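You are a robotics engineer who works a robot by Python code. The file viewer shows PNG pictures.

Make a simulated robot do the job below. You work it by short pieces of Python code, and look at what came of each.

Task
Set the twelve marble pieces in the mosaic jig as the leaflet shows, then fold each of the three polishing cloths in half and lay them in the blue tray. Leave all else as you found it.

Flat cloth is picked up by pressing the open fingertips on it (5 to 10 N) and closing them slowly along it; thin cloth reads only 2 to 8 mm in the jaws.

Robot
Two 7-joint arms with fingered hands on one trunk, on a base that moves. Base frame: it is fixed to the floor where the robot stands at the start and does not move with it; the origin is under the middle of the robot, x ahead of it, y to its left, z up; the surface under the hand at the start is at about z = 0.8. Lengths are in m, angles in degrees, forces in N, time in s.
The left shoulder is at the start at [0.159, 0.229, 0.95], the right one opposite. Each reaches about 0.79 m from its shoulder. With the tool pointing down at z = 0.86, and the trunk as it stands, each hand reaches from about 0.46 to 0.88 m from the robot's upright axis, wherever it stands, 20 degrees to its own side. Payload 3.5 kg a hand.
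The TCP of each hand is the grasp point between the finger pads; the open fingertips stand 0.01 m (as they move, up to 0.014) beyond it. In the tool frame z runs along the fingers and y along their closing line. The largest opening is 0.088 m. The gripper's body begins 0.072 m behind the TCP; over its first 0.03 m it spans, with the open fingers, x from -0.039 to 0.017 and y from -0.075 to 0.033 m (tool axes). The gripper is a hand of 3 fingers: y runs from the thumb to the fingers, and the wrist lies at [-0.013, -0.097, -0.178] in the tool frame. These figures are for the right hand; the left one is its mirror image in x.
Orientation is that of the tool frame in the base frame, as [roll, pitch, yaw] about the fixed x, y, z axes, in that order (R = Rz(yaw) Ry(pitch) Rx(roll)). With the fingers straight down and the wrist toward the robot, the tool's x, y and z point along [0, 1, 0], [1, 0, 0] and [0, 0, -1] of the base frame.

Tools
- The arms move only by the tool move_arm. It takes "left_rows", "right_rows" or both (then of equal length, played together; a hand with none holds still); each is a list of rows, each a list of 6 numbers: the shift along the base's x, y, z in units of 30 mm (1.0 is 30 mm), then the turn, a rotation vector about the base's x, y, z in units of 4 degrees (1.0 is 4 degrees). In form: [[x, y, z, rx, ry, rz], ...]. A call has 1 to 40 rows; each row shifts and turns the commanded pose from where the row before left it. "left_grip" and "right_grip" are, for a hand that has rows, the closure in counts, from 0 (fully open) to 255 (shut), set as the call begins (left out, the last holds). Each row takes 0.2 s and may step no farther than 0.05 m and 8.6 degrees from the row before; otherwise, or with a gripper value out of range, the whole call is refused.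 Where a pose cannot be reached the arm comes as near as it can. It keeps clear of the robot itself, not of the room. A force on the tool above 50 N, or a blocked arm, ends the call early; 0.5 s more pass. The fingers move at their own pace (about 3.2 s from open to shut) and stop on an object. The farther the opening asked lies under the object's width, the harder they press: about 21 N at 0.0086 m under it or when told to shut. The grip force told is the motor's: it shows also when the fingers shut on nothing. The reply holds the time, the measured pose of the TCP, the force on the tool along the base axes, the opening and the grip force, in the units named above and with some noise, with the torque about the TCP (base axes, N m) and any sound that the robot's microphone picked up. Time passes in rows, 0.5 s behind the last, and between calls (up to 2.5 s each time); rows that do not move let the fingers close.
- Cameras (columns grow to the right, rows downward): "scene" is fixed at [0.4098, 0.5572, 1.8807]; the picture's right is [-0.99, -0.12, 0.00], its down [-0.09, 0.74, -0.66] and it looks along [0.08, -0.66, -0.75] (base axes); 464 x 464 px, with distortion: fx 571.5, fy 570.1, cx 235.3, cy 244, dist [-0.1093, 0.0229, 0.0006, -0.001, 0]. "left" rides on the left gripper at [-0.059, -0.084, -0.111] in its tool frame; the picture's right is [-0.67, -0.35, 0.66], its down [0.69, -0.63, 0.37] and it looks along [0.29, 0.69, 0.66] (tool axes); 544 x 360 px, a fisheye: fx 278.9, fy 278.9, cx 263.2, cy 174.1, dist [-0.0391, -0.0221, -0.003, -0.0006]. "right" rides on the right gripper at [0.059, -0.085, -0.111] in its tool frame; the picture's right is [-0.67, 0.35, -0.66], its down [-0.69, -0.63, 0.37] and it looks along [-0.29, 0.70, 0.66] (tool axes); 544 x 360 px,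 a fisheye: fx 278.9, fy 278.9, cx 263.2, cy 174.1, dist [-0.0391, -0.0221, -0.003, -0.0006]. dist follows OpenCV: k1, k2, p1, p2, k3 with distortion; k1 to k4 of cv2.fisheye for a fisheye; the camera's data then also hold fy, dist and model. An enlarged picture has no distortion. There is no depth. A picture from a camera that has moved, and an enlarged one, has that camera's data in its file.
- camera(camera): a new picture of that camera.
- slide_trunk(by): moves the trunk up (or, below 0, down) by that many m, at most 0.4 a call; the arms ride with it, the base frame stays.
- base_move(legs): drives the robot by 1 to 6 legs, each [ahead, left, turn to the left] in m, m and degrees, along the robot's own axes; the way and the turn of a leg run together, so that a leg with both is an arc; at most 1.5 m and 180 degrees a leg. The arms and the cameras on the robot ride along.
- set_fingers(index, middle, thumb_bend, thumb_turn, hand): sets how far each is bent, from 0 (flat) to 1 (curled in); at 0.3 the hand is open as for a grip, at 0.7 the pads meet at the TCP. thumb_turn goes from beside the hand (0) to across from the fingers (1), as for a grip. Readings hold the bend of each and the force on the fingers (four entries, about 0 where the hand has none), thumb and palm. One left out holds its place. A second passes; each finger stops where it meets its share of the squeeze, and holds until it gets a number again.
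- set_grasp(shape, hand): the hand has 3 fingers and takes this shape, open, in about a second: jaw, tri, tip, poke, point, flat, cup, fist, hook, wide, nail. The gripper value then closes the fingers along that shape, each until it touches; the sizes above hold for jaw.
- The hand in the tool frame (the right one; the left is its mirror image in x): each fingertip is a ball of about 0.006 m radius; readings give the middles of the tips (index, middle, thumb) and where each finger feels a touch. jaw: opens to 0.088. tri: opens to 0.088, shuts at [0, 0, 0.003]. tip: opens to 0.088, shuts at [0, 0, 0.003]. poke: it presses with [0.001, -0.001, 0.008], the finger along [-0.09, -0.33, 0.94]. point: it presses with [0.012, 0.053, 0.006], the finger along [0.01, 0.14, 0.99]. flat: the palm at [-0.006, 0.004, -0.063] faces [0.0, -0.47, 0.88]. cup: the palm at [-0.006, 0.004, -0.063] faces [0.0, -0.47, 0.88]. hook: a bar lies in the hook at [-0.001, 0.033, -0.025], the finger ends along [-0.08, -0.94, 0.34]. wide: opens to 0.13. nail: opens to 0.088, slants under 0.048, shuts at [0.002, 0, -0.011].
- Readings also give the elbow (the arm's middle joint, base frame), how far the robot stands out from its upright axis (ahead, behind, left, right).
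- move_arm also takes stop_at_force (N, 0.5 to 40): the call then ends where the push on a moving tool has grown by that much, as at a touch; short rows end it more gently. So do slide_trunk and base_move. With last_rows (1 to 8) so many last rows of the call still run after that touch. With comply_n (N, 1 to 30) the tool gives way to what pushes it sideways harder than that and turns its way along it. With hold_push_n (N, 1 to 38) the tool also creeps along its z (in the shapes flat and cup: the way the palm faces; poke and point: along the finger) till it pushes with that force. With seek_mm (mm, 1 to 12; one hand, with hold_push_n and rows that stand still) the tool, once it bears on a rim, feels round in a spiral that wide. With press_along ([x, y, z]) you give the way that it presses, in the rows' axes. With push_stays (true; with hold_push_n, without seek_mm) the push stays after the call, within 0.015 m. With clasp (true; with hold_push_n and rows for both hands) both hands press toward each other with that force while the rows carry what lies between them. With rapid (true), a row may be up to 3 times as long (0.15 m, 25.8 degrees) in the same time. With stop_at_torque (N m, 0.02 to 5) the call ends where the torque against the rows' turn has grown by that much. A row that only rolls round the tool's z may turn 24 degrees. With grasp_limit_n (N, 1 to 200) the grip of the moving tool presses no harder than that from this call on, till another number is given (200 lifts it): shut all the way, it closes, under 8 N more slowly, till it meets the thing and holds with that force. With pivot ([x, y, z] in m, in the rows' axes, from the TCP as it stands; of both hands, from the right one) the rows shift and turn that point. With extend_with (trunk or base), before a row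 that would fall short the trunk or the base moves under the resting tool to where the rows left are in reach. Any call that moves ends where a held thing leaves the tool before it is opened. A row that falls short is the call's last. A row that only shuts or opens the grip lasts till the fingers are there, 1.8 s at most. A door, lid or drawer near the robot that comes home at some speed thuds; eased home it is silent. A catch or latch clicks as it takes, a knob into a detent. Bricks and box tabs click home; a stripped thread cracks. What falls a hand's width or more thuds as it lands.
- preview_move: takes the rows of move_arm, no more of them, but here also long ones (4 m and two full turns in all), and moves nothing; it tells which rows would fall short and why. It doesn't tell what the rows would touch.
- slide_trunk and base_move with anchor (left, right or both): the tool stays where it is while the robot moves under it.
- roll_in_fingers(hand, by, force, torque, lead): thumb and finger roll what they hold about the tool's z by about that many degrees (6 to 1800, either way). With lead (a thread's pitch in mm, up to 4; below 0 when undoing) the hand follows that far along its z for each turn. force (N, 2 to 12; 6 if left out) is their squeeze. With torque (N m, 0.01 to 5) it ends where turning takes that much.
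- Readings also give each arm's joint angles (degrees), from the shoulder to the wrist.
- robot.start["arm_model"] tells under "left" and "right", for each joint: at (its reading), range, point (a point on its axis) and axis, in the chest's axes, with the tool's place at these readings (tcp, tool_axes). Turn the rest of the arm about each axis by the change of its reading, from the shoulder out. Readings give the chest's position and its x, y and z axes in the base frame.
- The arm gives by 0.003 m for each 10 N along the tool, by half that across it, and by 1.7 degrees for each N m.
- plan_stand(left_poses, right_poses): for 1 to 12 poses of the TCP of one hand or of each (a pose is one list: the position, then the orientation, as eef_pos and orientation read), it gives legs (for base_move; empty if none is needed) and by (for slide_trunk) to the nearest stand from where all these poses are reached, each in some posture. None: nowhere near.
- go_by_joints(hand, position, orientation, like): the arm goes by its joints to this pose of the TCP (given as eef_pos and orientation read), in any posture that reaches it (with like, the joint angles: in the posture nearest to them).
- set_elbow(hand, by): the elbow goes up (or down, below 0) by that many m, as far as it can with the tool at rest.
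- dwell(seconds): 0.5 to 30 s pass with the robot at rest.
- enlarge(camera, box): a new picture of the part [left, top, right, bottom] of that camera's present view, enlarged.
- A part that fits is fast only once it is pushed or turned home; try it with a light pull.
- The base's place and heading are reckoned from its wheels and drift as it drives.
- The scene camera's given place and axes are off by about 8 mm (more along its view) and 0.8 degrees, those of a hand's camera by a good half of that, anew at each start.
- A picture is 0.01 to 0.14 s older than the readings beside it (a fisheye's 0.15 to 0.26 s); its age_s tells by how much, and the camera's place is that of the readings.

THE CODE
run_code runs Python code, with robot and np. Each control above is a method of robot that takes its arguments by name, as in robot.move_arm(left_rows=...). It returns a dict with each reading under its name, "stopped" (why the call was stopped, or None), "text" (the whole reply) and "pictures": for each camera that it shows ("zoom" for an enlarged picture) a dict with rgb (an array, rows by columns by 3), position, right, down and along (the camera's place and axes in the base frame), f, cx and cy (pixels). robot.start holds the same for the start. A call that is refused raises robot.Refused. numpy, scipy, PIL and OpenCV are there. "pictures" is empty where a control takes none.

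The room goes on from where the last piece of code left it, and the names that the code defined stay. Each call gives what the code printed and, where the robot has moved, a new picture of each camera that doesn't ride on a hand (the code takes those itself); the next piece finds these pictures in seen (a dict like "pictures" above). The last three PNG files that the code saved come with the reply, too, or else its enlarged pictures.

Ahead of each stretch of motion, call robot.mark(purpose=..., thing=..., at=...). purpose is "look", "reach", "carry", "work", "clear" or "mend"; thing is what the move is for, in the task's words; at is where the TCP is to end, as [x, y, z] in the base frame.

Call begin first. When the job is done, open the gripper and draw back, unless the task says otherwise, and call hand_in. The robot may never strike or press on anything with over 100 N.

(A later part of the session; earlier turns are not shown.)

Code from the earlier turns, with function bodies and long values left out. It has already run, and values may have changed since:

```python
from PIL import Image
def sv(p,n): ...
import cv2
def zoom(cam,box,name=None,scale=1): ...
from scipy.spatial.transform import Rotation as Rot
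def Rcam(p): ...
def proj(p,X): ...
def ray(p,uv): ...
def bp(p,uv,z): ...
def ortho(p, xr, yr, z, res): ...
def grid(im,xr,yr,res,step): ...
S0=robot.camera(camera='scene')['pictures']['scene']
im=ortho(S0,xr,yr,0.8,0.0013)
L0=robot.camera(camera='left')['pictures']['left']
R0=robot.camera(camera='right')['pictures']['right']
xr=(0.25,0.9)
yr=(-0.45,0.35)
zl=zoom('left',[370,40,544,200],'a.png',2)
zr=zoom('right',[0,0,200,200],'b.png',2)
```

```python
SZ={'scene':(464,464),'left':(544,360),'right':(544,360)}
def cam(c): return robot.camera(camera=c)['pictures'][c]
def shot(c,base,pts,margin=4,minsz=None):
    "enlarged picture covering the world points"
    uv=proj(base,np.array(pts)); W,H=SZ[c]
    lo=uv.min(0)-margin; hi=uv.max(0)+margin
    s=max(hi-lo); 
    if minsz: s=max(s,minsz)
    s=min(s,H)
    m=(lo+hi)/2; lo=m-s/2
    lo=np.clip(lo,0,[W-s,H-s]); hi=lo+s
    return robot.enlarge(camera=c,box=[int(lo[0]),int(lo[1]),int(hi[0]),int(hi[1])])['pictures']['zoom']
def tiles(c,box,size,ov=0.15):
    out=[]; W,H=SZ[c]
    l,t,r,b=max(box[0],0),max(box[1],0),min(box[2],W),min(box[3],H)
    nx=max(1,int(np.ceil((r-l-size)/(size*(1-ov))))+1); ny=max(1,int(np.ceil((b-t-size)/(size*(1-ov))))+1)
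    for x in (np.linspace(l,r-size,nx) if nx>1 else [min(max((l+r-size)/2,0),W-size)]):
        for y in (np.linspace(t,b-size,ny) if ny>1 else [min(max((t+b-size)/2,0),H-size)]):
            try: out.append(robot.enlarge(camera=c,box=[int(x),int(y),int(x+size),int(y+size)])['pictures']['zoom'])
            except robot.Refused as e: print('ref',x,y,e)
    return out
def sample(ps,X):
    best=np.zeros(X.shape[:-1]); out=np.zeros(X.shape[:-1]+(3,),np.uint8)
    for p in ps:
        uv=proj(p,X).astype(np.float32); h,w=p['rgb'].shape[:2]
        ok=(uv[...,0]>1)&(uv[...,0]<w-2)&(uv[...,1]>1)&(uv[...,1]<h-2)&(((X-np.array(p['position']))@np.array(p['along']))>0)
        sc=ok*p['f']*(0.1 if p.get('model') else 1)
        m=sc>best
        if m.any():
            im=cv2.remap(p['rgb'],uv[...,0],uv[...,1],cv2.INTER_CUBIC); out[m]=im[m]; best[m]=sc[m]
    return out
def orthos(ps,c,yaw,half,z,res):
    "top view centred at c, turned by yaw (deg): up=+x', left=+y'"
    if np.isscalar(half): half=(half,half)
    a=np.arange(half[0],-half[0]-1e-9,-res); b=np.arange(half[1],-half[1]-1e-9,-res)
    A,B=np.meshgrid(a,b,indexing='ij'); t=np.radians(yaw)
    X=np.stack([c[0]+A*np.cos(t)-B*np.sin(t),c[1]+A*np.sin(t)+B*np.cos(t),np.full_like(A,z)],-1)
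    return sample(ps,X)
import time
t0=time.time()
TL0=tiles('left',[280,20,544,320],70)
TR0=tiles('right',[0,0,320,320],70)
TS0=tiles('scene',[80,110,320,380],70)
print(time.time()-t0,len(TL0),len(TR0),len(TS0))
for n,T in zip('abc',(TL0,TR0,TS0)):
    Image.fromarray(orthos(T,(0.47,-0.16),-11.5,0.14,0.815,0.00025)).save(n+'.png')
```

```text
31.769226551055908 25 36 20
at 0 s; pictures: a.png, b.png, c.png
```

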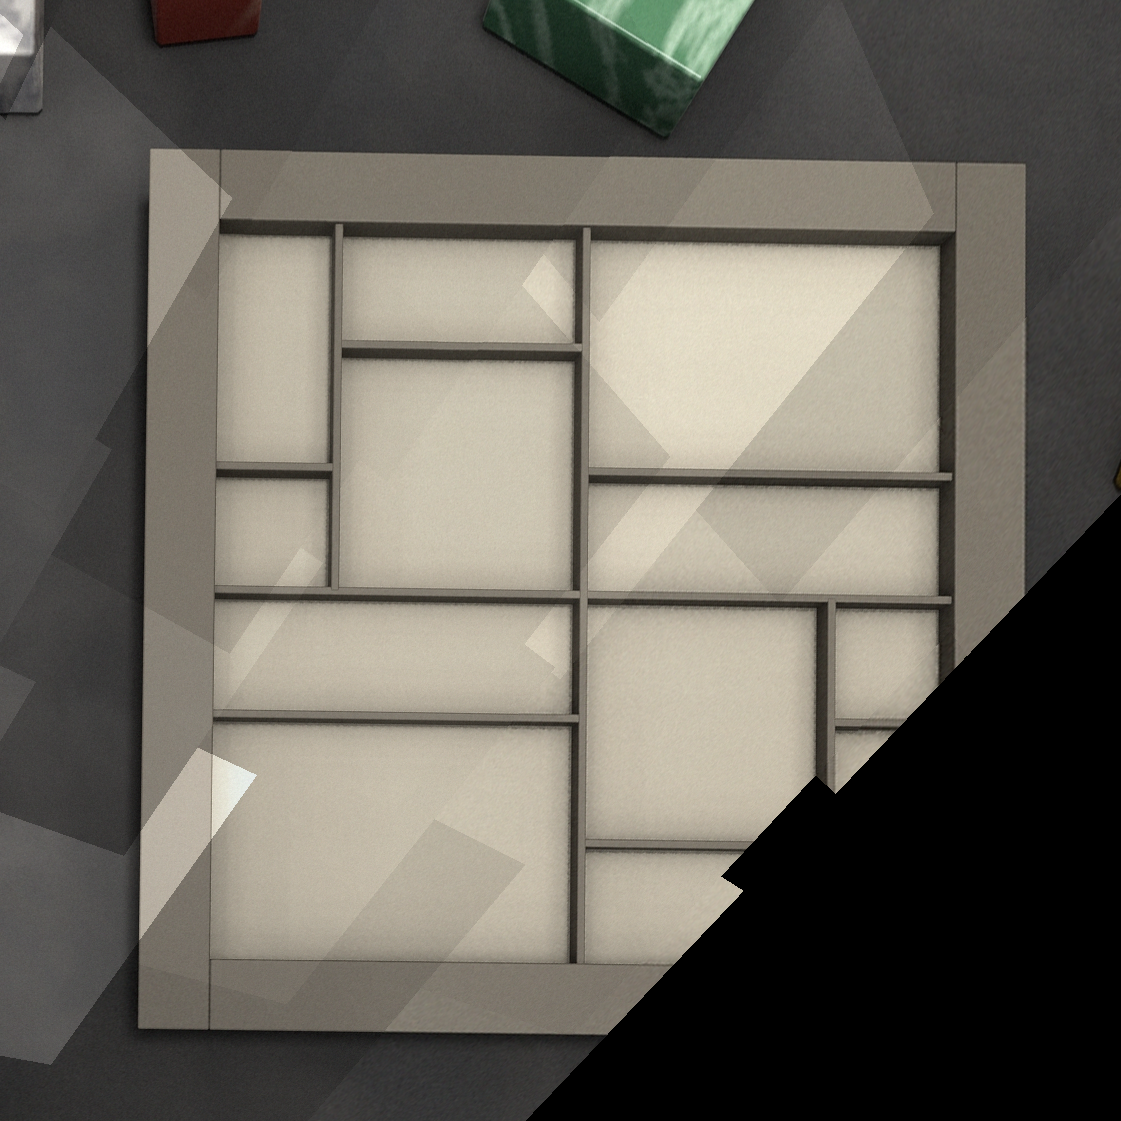

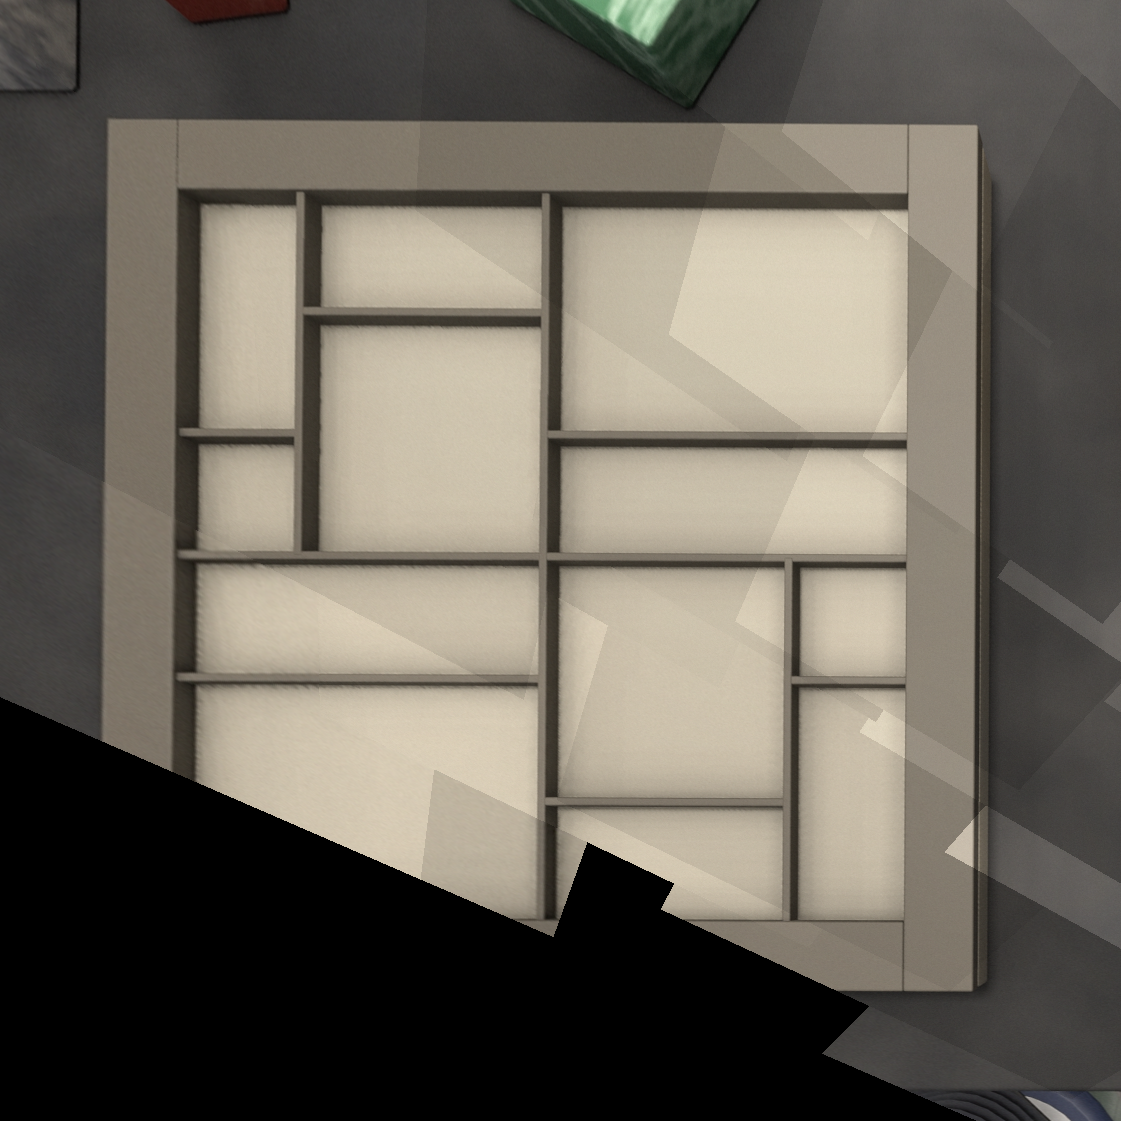

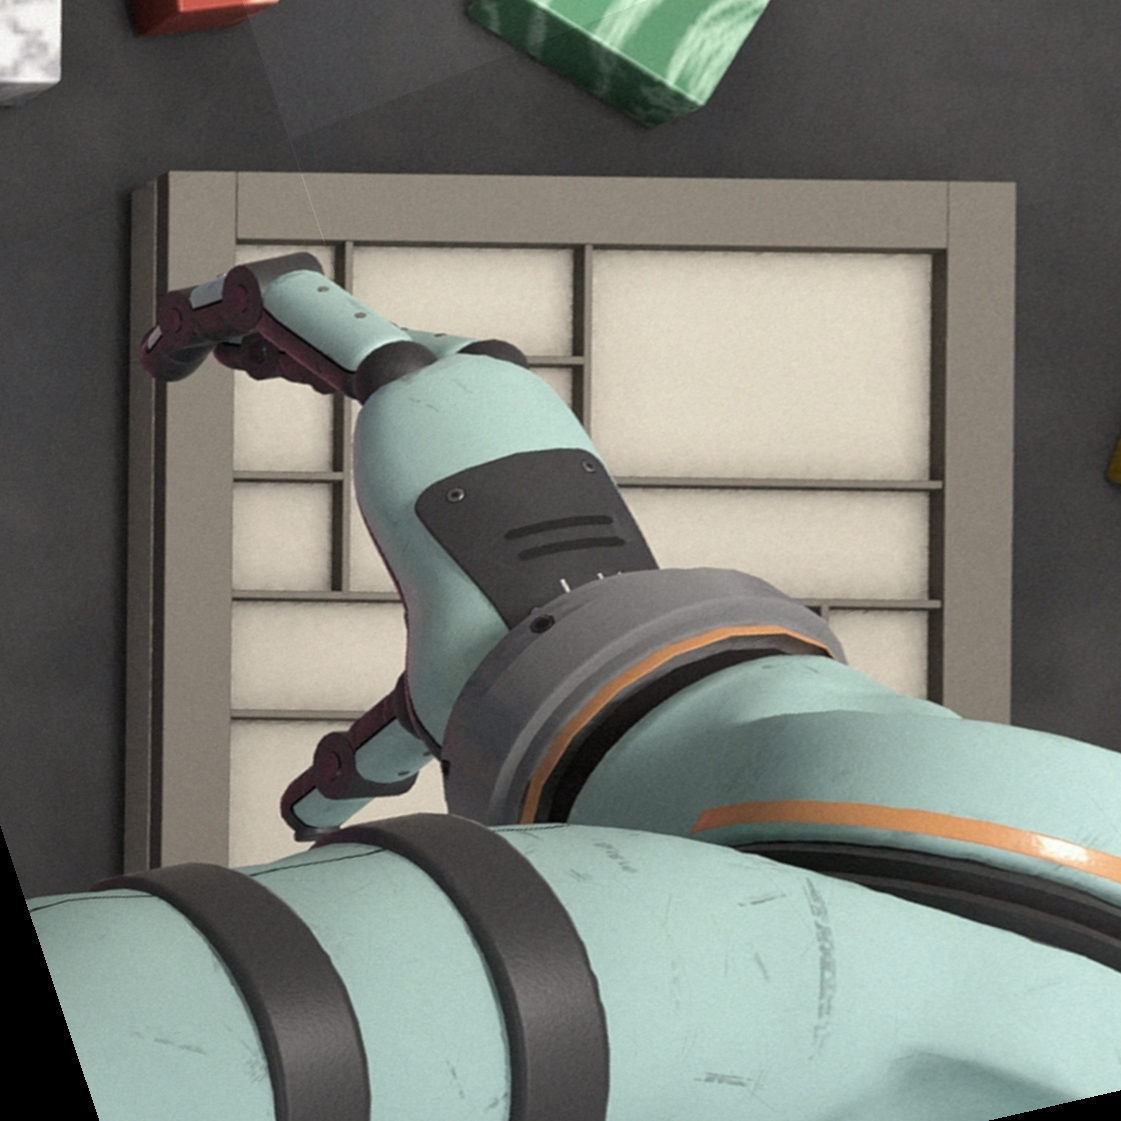

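```python
z1=zoom('scene',[110,105,190,185],'a.png',2)
z2=zoom('scene',[234,0,464,230],'b.png',2)
z3=zoom('scene',[234,234,464,464],'c.png',2)
for pos in ([0.85,-0.66,0.83],[0.855,-0.82,0.83]):
  for yaw in (90,60,45):
    r=robot.plan_stand(right_poses=[pos+[180,0,yaw]]); print(pos,yaw,r.get('text'))
```

```text
[0.85, -0.66, 0.83] 90 legs: [[0.225, -0.225, 0.0]]
by: 0.1
[0.85, -0.66, 0.83] 60 legs: [[0.225, -0.225, 0.0]]
by: 0.1
[0.85, -0.66, 0.83] 45 legs: [[0.225, -0.225, 0.0]]
by: 0.1
[0.855, -0.82, 0.83] 90 legs: [[0.15, -0.45, 0.0], [0.0, 0.0, 15.0]]
by: 0.1
[0.855, -0.82, 0.83] 60 legs: [[0.15, -0.45, 0.0], [0.0, 0.0, 15.0]]
by: 0.1
[0.855, -0.82, 0.83] 45 legs: [[0.15, -0.45, 0.0], [0.0, 0.0, 15.0]]
by: 0.1
at 0 s; pictures: scene, a.png, b.png, c.png
```

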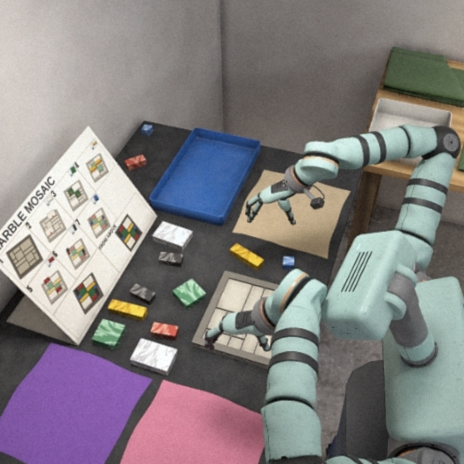

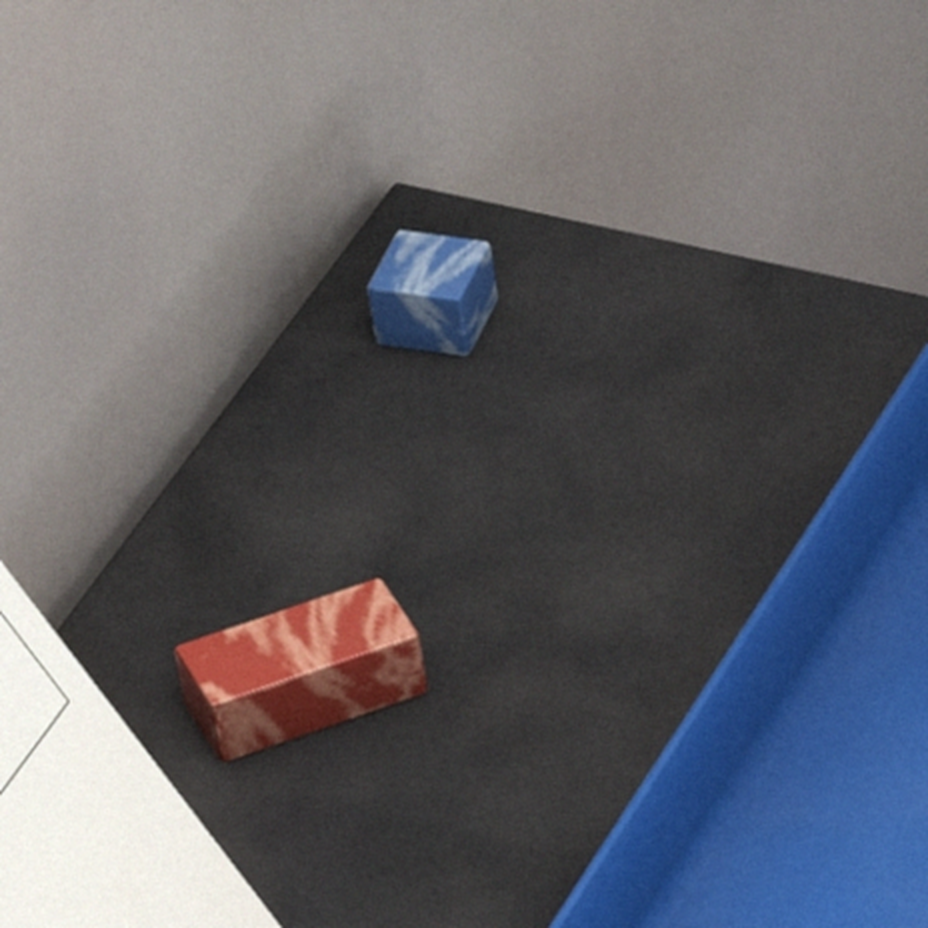

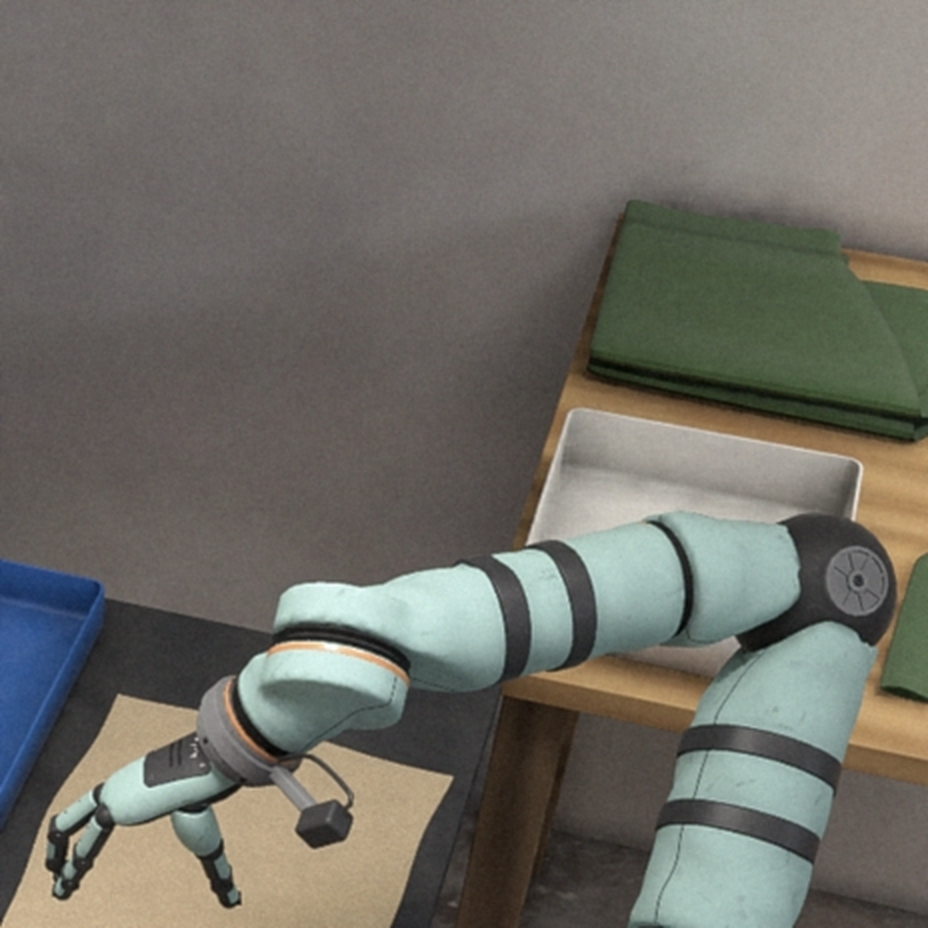

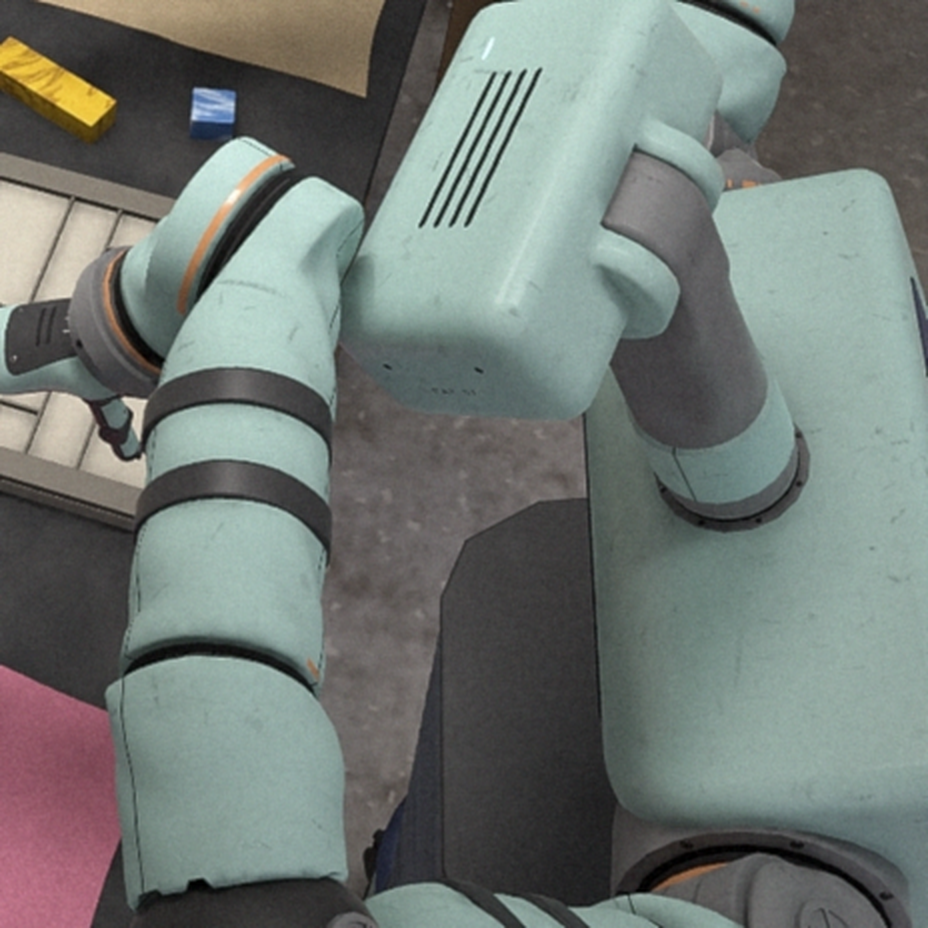

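```python
print('wall foot',bp(z2,np.array([[555,830],[928,915]])/2,0.0))
for z in (0.7,0.75,0.8): print('side table',z,bp(z2,np.array([[503,683],[928,755],[625,205],[928,260]])/2,z).round(3).tolist())
print('table',bp(z1,np.array([[397,184],[62,628],[928,297]])/2,0.81).round(3).tolist(), bp(z2,np.array([[500,700],[432,928],[270,632]])/2,0.81).round(3).tolist(), bp(z3,np.array([[428,0],[365,190]])/2,0.81).round(3).tolist())
print('red',bp(z1,np.array([[176,650],[380,578],[419,636],[215,704]])/2,0.83).round(3).tolist())
print('blue',bp(z1,np.array([[399,230],[490,240],[462,298],[369,288]])/2,0.83).round(3).tolist())
z4=zoom('scene',[330,160,430,260],'a.png',2)
z5=zoom('left',[60,170,250,360],'b.png',2)
z6=zoom('right',[330,160,530,360],'c.png',2)
```

```text
wall foot [[-1.54465594e-02 -1.41658618e+00  0.00000000e+00]
 [-4.42529346e-01 -1.32710530e+00 -2.22044605e-16]]
side table 0.7 [[0.178, -0.848, 0.7], [-0.151, -0.803, 0.7], [0.033, -1.623, 0.7], [-0.262, -1.552, 0.7]]
side table 0.75 [[0.188, -0.789, 0.75], [-0.128, -0.745, 0.75], [0.049, -1.531, 0.75], [-0.234, -1.463, 0.75]]
side table 0.8 [[0.197, -0.729, 0.8], [-0.104, -0.687, 0.8], [0.065, -1.439, 0.8], [-0.205, -1.373, 0.8]]
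table [[0.872, -0.858, 0.81], [0.913, -0.665, 0.81], [0.719, -0.826, 0.81]] [[0.202, -0.698, 0.81], [0.252, -0.463, 0.81], [0.372, -0.755, 0.81]] [[0.256, -0.449, 0.81], [0.294, -0.287, 0.81]]
red [[0.874, -0.637, 0.83], [0.83, -0.671, 0.83], [0.815, -0.65, 0.83], [0.859, -0.619, 0.83]]
blue [[0.858, -0.812, 0.83], [0.833, -0.81, 0.83], [0.835, -0.785, 0.83], [0.86, -0.786, 0.83]]
at 0 s; pictures: a.png, b.png, c.png
```

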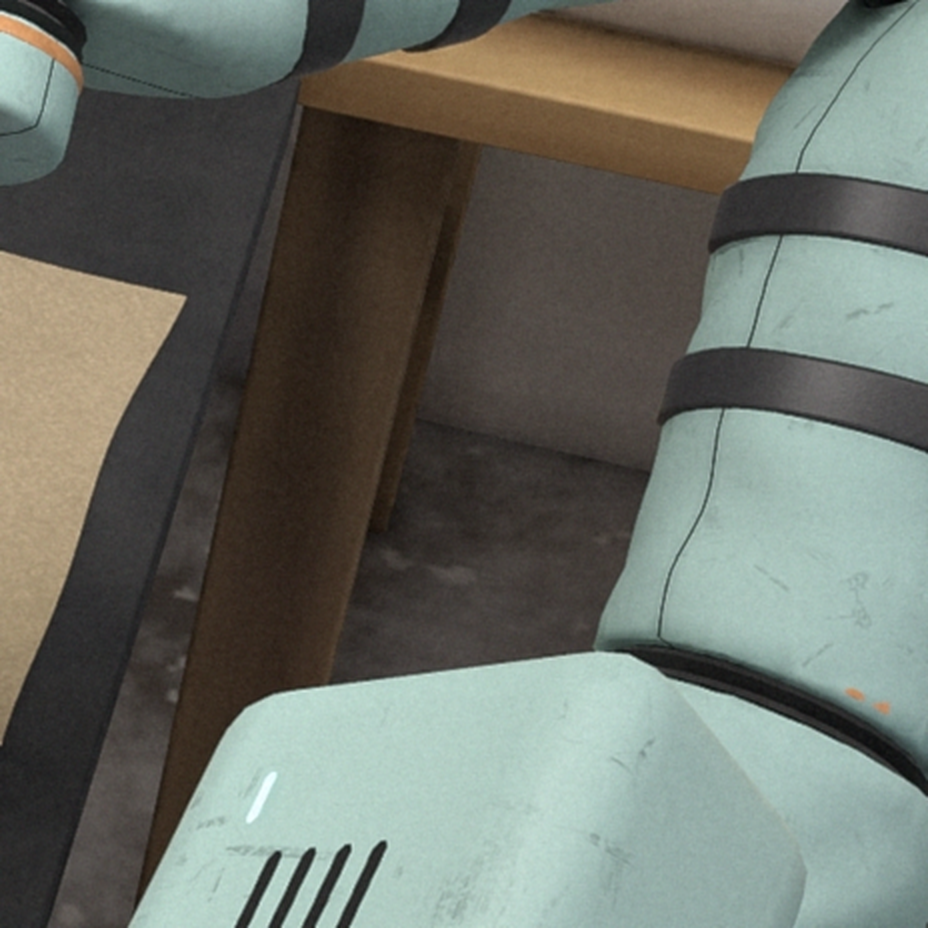

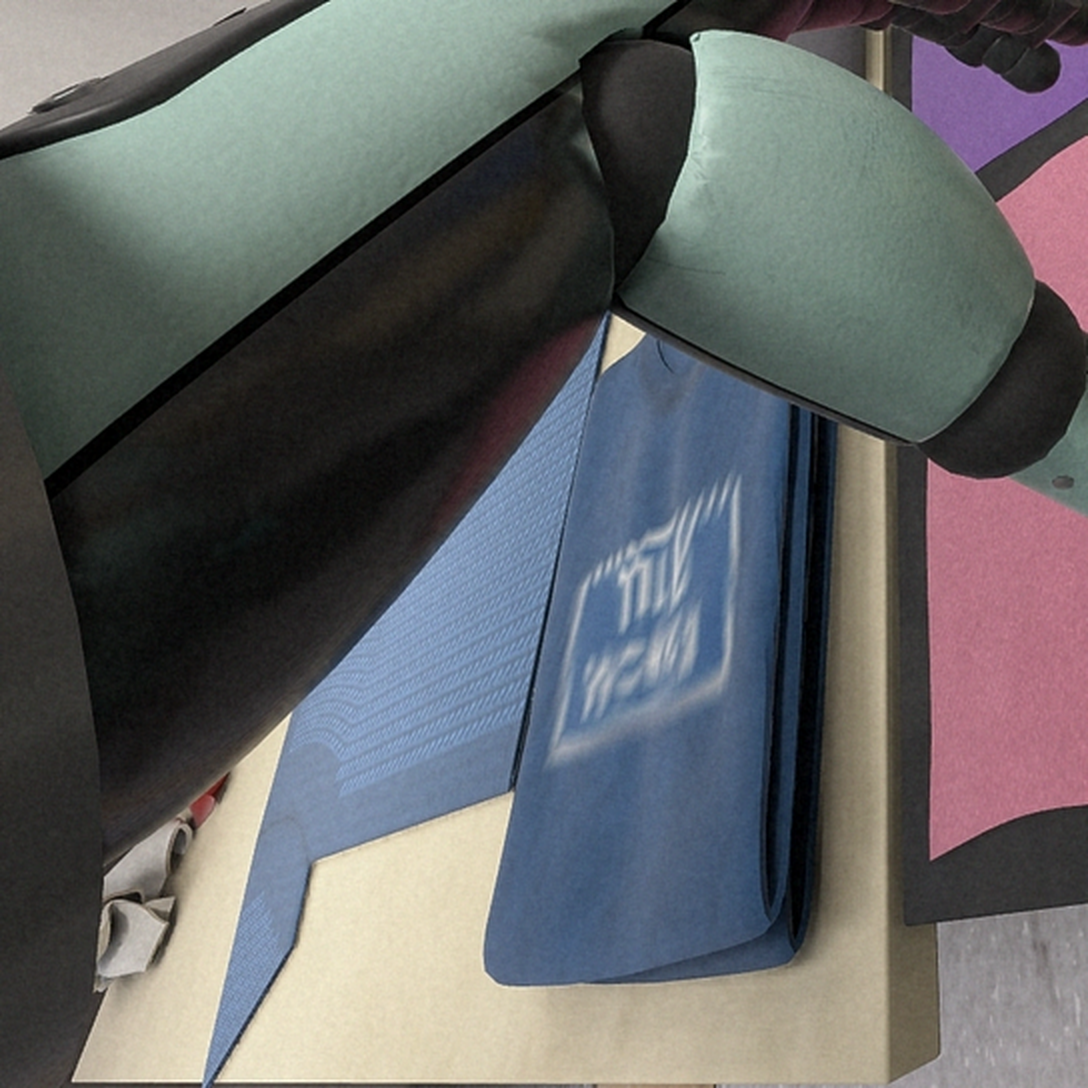

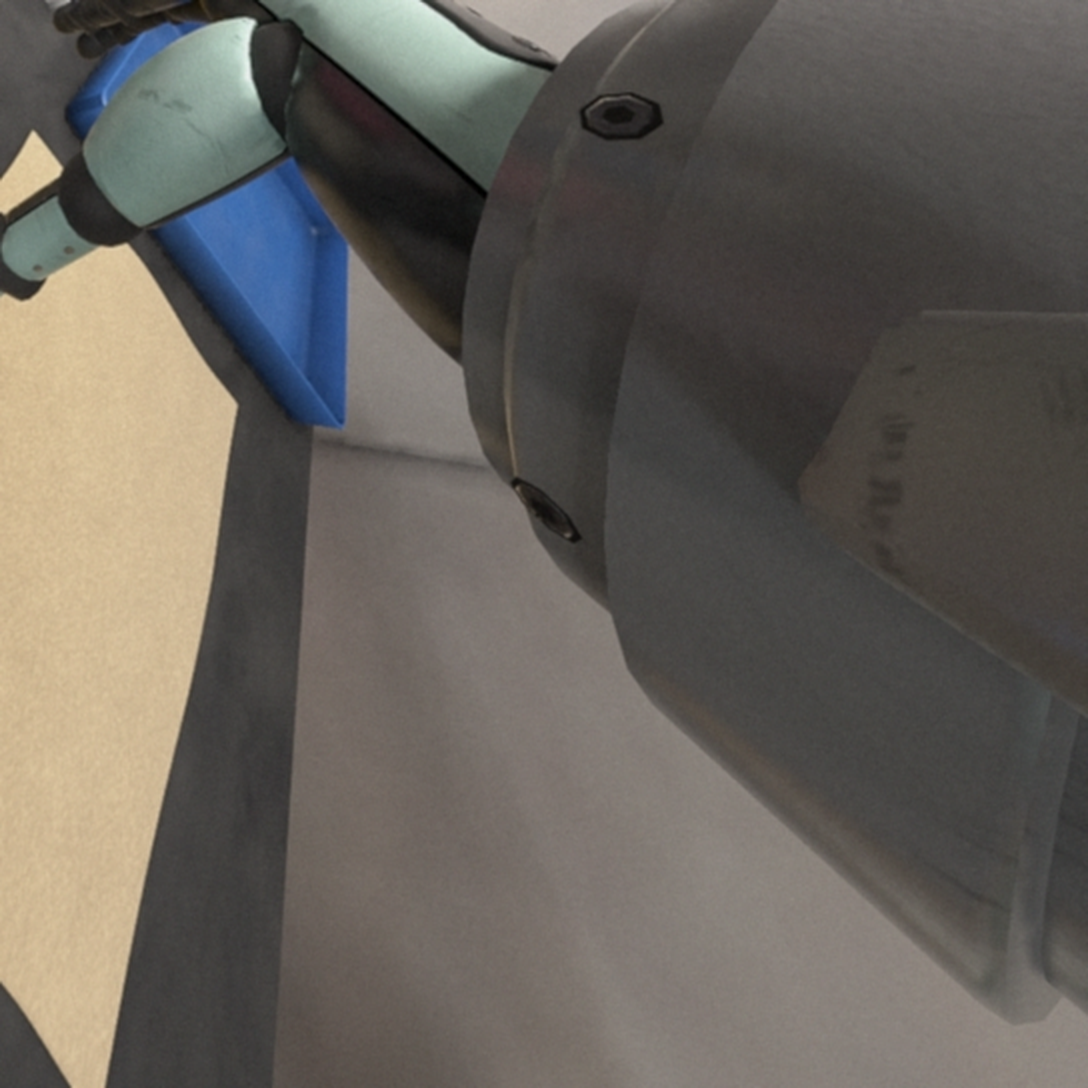

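```python
from scipy.optimize import least_squares
from scipy.ndimage import map_coordinates, gaussian_filter1d
CAL={'left':np.zeros(6),'right':np.zeros(6),'scene':np.zeros(6)}
def cpose(p,cal):
    R=Rcam(p); return np.array(p['position'])+cal[:3]@R, Rot.from_rotvec(cal[3:]).as_matrix()@R
def corr(p,cal):
    o,R=cpose(p,cal); q=dict(p); q.update(position=o,right=R[0],down=R[1],along=R[2]); return q
def corrs(T,c): return [corr(p,CAL[c]) for p in T]
POCK={'white1':(1,3,-3,0),'yellow1':(0,1,-3,0),'green1':(0,2,0,2),'red1':(2,3,0,2),'black1':(1,3,2,3),'blue1':(0,1,2,3)}
for k,v in list(POCK.items()): POCK[k[:-1]+'2']=(-v[1],-v[0],-v[3],-v[2])
# jig params: x,y,ztop,yaw, pitch, ribw, inner half, outer half, rib depth, floor depth
JIG=np.array([0.463,-0.163,0.822,np.radians(-12),0.03,0.002,0.089,0.1062,0.002,0.006])
def jw(J,P):
    P=np.asarray(P,float); c,s=np.cos(J[3]),np.sin(J[3])
    return np.stack([J[0]+c*P[...,0]-s*P[...,1],J[1]+s*P[...,0]+c*P[...,1],J[2]+P[...,2]],-1)
def jl(J,X):
    X=np.asarray(X,float); c,s=np.cos(J[3]),np.sin(J[3]); d=X-J[:3]
    return np.stack([c*d[...,0]+s*d[...,1],-s*d[...,0]+c*d[...,1],d[...,2]],-1)
def jedge(J,e):
    kind,ax,g,side,t0,t1,lev=e   # line at coordinate g on axis ax; bright towards 'side'
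    if kind=='p': v=np.sign(g)*J[6] if abs(g)==3 else g*J[4]+side*J[5]/2
    elif kind=='o': v=g*J[7]
    z={'top':0,'rib':-J[8],'floor':-J[9]}[lev]
    A=[0,0,z];B=[0,0,z];A[ax]=B[ax]=v;A[1-ax]=t0;B[1-ax]=t1
    n=[0,0,0]; n[ax]=side
    P=jw(J,[A,B]); return P[0],P[1],jw(J,n)-J[:3]
def jedges(J,o,names=None,outer=True):
    ol=jl(J,o); E=[]
    for k,(a0,a1,b0,b1) in POCK.items():
        if names is not None and k not in names: continue
        for ax,g,side,t0,t1 in((0,a0,1,b0,b1),(0,a1,-1,b0,b1),(1,b0,1,a0,a1),(1,b1,-1,a0,a1)):
            lev='floor' if (ol[ax]-g*0.03)*side>0 else ('top' if abs(g)==3 else 'rib')
            if abs(ol[ax]-g*0.03)<0.004: continue
            E.append(('p',ax,g,side,t0*.03+.008,t1*.03-.008,lev))
    if outer:
      for ax in(0,1):
        for g in(-1,1):
            if (ol[ax]-g*0.106)*g<-0.003: E.append(('o',ax,g,-g,-.1,.1,'top'))
    return E
def gray(p):
    if 'g' not in p: p['g']=cv2.GaussianBlur(p['rgb'].astype(np.float32).mean(2),(0,0),0.6)
    return p['g']
def rgbf(p):
    if 'cf' not in p: p['cf']=cv2.GaussianBlur(p['rgb'].astype(np.float32),(0,0),0.6)
    return p['cf']
def besttile(Tc,X,m=8):
    b=None;bs=0
    for i,p in enumerate(Tc):
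        if (X.mean(0)-p['position'])@p['along']<=0.005: continue
        uv=proj(p,X);h,w=p['rgb'].shape[:2]
        if uv.min()>3 and uv[:,0].max()<w-4 and uv[:,1].max()<h-4 and p['f']>bs: b=i;bs=p['f']
    return b
def find_edge(T,Tc,A,B,nrm,rng,pol=1,step=0.008,minc=6,near=0.7):
    "points on the edge near AB; nrm points to the bright side. Returns camera-frame rays"
    out=[];L=np.linalg.norm(B-A);t=(B-A)/L;n=max(1,int(round(L/step)));hw=min(L/n/2,0.003)
    for s in (np.arange(n)+.5)/n:
        X=A+(B-A)*s; v=X-Tc[0]['position']; v/=np.linalg.norm(v)
        m=np.cross(v,t); m/=np.linalg.norm(m)
        if m@nrm<0: m=-m
        i=besttile(Tc,np.array([X+m*rng*1.2+t*hw,X-m*rng*1.2+t*hw,X+m*rng*1.2-t*hw,X-m*rng*1.2-t*hw]))
        if i is None: continue
        p=Tc[i]; u=proj(p,np.array([X,X+m*1e-3])); ppm=np.linalg.norm(u[1]-u[0])/1e-3
        ds=0.25/ppm; d=np.arange(-rng-3/ppm,rng+3/ppm,ds); w=np.linspace(-hw,hw,13)
        uv=proj(p,X+d[:,None,None]*m+w[None,:,None]*t)
        if pol:
            pr=map_coordinates(gray(T[i]),[uv[...,1],uv[...,0]],order=1,mode='nearest').mean(1)
            g=gaussian_filter1d(pr,2.5,order=1,mode='nearest')*4*pol
        else:
            C=rgbf(T[i]); pr=np.stack([map_coordinates(C[...,k],[uv[...,1],uv[...,0]],order=1,mode='nearest').mean(1) for k in range(3)],-1)
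            g=np.linalg.norm(gaussian_filter1d(pr,2.5,order=1,axis=0,mode='nearest'),axis=1)*4/np.sqrt(3)
        pk=[k for k in range(1,len(d)-1) if g[k]>=g[k-1] and g[k]>g[k+1] and abs(d[k])<=rng and g[k]>minc]
        if not pk: continue
        k=max(pk,key=lambda k:g[k]*(1-near*abs(d[k])/rng))
        dd=d[k]+ds*0.5*(g[k-1]-g[k+1])/(g[k-1]-2*g[k]+g[k+1])
        r=Rcam(p)@(X+dd*m-p['position']); out.append(r/np.linalg.norm(r))
    return np.array(out).reshape(-1,3)
def eres(o,R,A,B,rays):
    n=np.cross(A-o,B-o); n/=np.linalg.norm(n)
    return (rays@R@n)*np.linalg.norm((A+B)/2-o)
def jmeas(T,cal,J,rng,names=None,outer=True):
    Tc=[corr(p,cal) for p in T]; M=[]
    for e in jedges(J,Tc[0]['position'],names,outer):
        A,B,n=jedge(J,e); r=find_edge(T,Tc,A,B,n,rng,minc=3)
        if len(r): M.append((e,r))
    return M
def jres(p,cal,J,M):
    o,R=cpose(p,cal); return np.concatenate([eres(o,R,*jedge(J,e)[:2],r) for e,r in M])*1000
# coarse start from corners read off the top views
def opix(uv,c=(0.47,-0.16),yaw=-11.5,half=0.14,z=0.815,res=0.00025):
    uv=np.array(uv,float); A=half-uv[:,1]*res; B=half-uv[:,0]*res; t=np.radians(yaw)
    return np.stack([c[0]+A*np.cos(t)-B*np.sin(t),c[1]+A*np.sin(t)+B*np.cos(t),np.full_like(A,z)],-1)
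o_=0.1062;i_=0.089
man={'left':(TL0,[[151,149],[1025,164],[138,1028],[220,219],[956,232],[211,959]],[[o_,o_],[o_,-o_],[-o_,o_],[i_,i_],[i_,-i_],[-i_,i_]]),
'right':(TR0,[[108,119],[978,125],[973,991],[178,188],[908,194],[904,921]],[[o_,o_],[o_,-o_],[-o_,-o_],[i_,i_],[i_,-i_],[-i_,-i_]]),
'scene':(TS0,[[169,171],[1016,183],[237,239],[947,249]],[[o_,o_],[o_,-o_],[i_,i_],[i_,-i_]])}
SIG={'left':np.r_[[.003]*3,[.005]*3],'right':np.r_[[.003]*3,[.005]*3],'scene':np.r_[.005,.005,.01,[.009]*3]}
def f(x):
    J=JIG.copy();J[:4]=x[:4];r=[]
    for i,(c,(T,uv,L)) in enumerate(man.items()):
        cal=x[4+6*i:10+6*i]; o,R=cpose(T[0],cal)
        d=(opix(uv)-T[0]['position'])@Rcam(T[0]).T; d/=np.linalg.norm(d,axis=1)[:,None]
        X=(jw(J,np.c_[L,np.zeros(len(L))])-o)@R.T
        r+= [((X-d*np.linalg.norm(X,axis=1)[:,None])/0.0003).ravel(),cal/SIG[c]]
    return np.concatenate(r)
s=least_squares(f,np.r_[JIG[:4],np.zeros(18)]); print(s.x.round(4),np.abs(s.fun).max())
JIG[:4]=s.x[:4]
for i,c in enumerate(man): CAL[c]=s.x[4+6*i:10+6*i].copy()
VIEWS=[('left',TL0),('right',TR0),('scene',TS0)]
for rng in (0.0015,0.0008):
    MS=[jmeas(T,CAL[c],JIG,rng,names=None if c!='scene' else ['white1']) for c,T in VIEWS]
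    def f(x):
        J=x[:10];r=[]
        for i,(c,T) in enumerate(VIEWS):
            cal=x[10+6*i:16+6*i]; e=jres(T[0],cal,J,MS[i])/0.15; r+=[np.sign(e)*np.sqrt(np.log1p(e*e)),cal/SIG[c]]
        return np.concatenate(r)
    s=least_squares(f,np.r_[JIG,CAL['left'],CAL['right'],CAL['scene']],x_scale=1e-3)
    JIG=s.x[:10].copy()
    for i,(c,T) in enumerate(VIEWS):
        CAL[c]=s.x[10+6*i:16+6*i].copy(); e=jres(T[0],CAL[c],JIG,MS[i]); print(c,len(e),np.median(np.abs(e)),CAL[c].round(4))
    print(JIG.round(5),np.degrees(JIG[3])); print(np.sqrt(np.diag(np.linalg.inv(s.jac.T@s.jac)))[:10].round(5))
```

```text
[ 4.645e-01 -1.606e-01  8.220e-01 -2.091e-01  1.000e-04 -1.700e-03
  5.800e-03 -3.000e-04  3.000e-04  7.500e-03  8.000e-04  3.100e-03
 -5.000e-03  4.200e-03 -9.000e-04  3.000e-04 -4.000e-04  3.000e-04
 -1.000e-02 -2.000e-03  4.900e-03  2.600e-03] 1.9499562441045508
left 263 0.02313308403132894 [ 0.0014 -0.0018  0.0062 -0.0086  0.0057  0.0119]
right 255 0.025967395228871988 [-0.0004 -0.0001 -0.0053  0.0017 -0.0078 -0.0013]
scene 73 0.02455710167137312 [ 0.0036 -0.0047  0.0009  0.0009  0.0083 -0.0006]
[ 0.46625 -0.16035  0.82695 -0.20993  0.02959  0.00203  0.08782  0.10457
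  0.00119  0.00548] -12.028021067665684
[2.08e-03 2.05e-03 3.05e-03 3.01e-03 2.40e-04 4.00e-05 7.10e-04 8.50e-04
 9.00e-05 8.00e-05]
left 262 0.0213943331472796 [ 0.0013 -0.0016  0.0063 -0.0084  0.0055  0.0118]
right 256 0.02870292569507805 [-0.0003  0.0002 -0.0052  0.0019 -0.0077 -0.0012]
scene 71 0.022754487672521334 [ 0.0036 -0.0052 -0.001   0.0014  0.0084 -0.0006]
[ 0.46635 -0.16032  0.82623 -0.2099   0.02966  0.00199  0.08802  0.1048
  0.00105  0.00551] -12.026635377493673
[2.08e-03 2.05e-03 3.05e-03 3.01e-03 2.40e-04 4.00e-05 7.10e-04 8.50e-04
 7.00e-05 8.00e-05]
at 0 s; pictures: none, as the robot has not moved
```

```python
def rob(e): return np.sign(e)*np.sqrt(np.log1p(e*e))
def f(x):
    J=x[:10];r=[[(J[4]-0.03)/1e-6]]
    for i,(c,T) in enumerate(VIEWS):
        cal=x[10+6*i:16+6*i]; r+=[rob(jres(T[0],cal,J,MS[i])/0.15),cal/SIG[c]]
    return np.concatenate(r)
s=least_squares(f,np.r_[JIG,CAL['left'],CAL['right'],CAL['scene']],x_scale=1e-3)
JIG=s.x[:10].copy()
for i,(c,T) in enumerate(VIEWS): CAL[c]=s.x[10+6*i:16+6*i].copy(); print(c,CAL[c].round(4))
print(JIG.round(5))
xr=(0.35,0.85); yr=(-0.47,0.03)
for n,(c,T) in zip('abc',VIEWS):
    Image.fromarray(grid(orthos(corrs(T,c),(0.6,-0.22),0,0.25,0.831,0.0005),xr,yr,0.0005,0.05)).save(n+'.png')
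```

```text
left [ 0.0007 -0.0009  0.0068 -0.0083  0.0056  0.0119]
right [ 0.0004  0.0018 -0.0045  0.0018 -0.0076 -0.0011]
scene [ 0.0027 -0.0052 -0.0127  0.0014  0.0086 -0.0005]
[ 0.46722 -0.16058  0.82304 -0.20972  0.03     0.00201  0.08903  0.106
  0.00106  0.00558]
at 0 s; pictures: a.png, b.png, c.png
```

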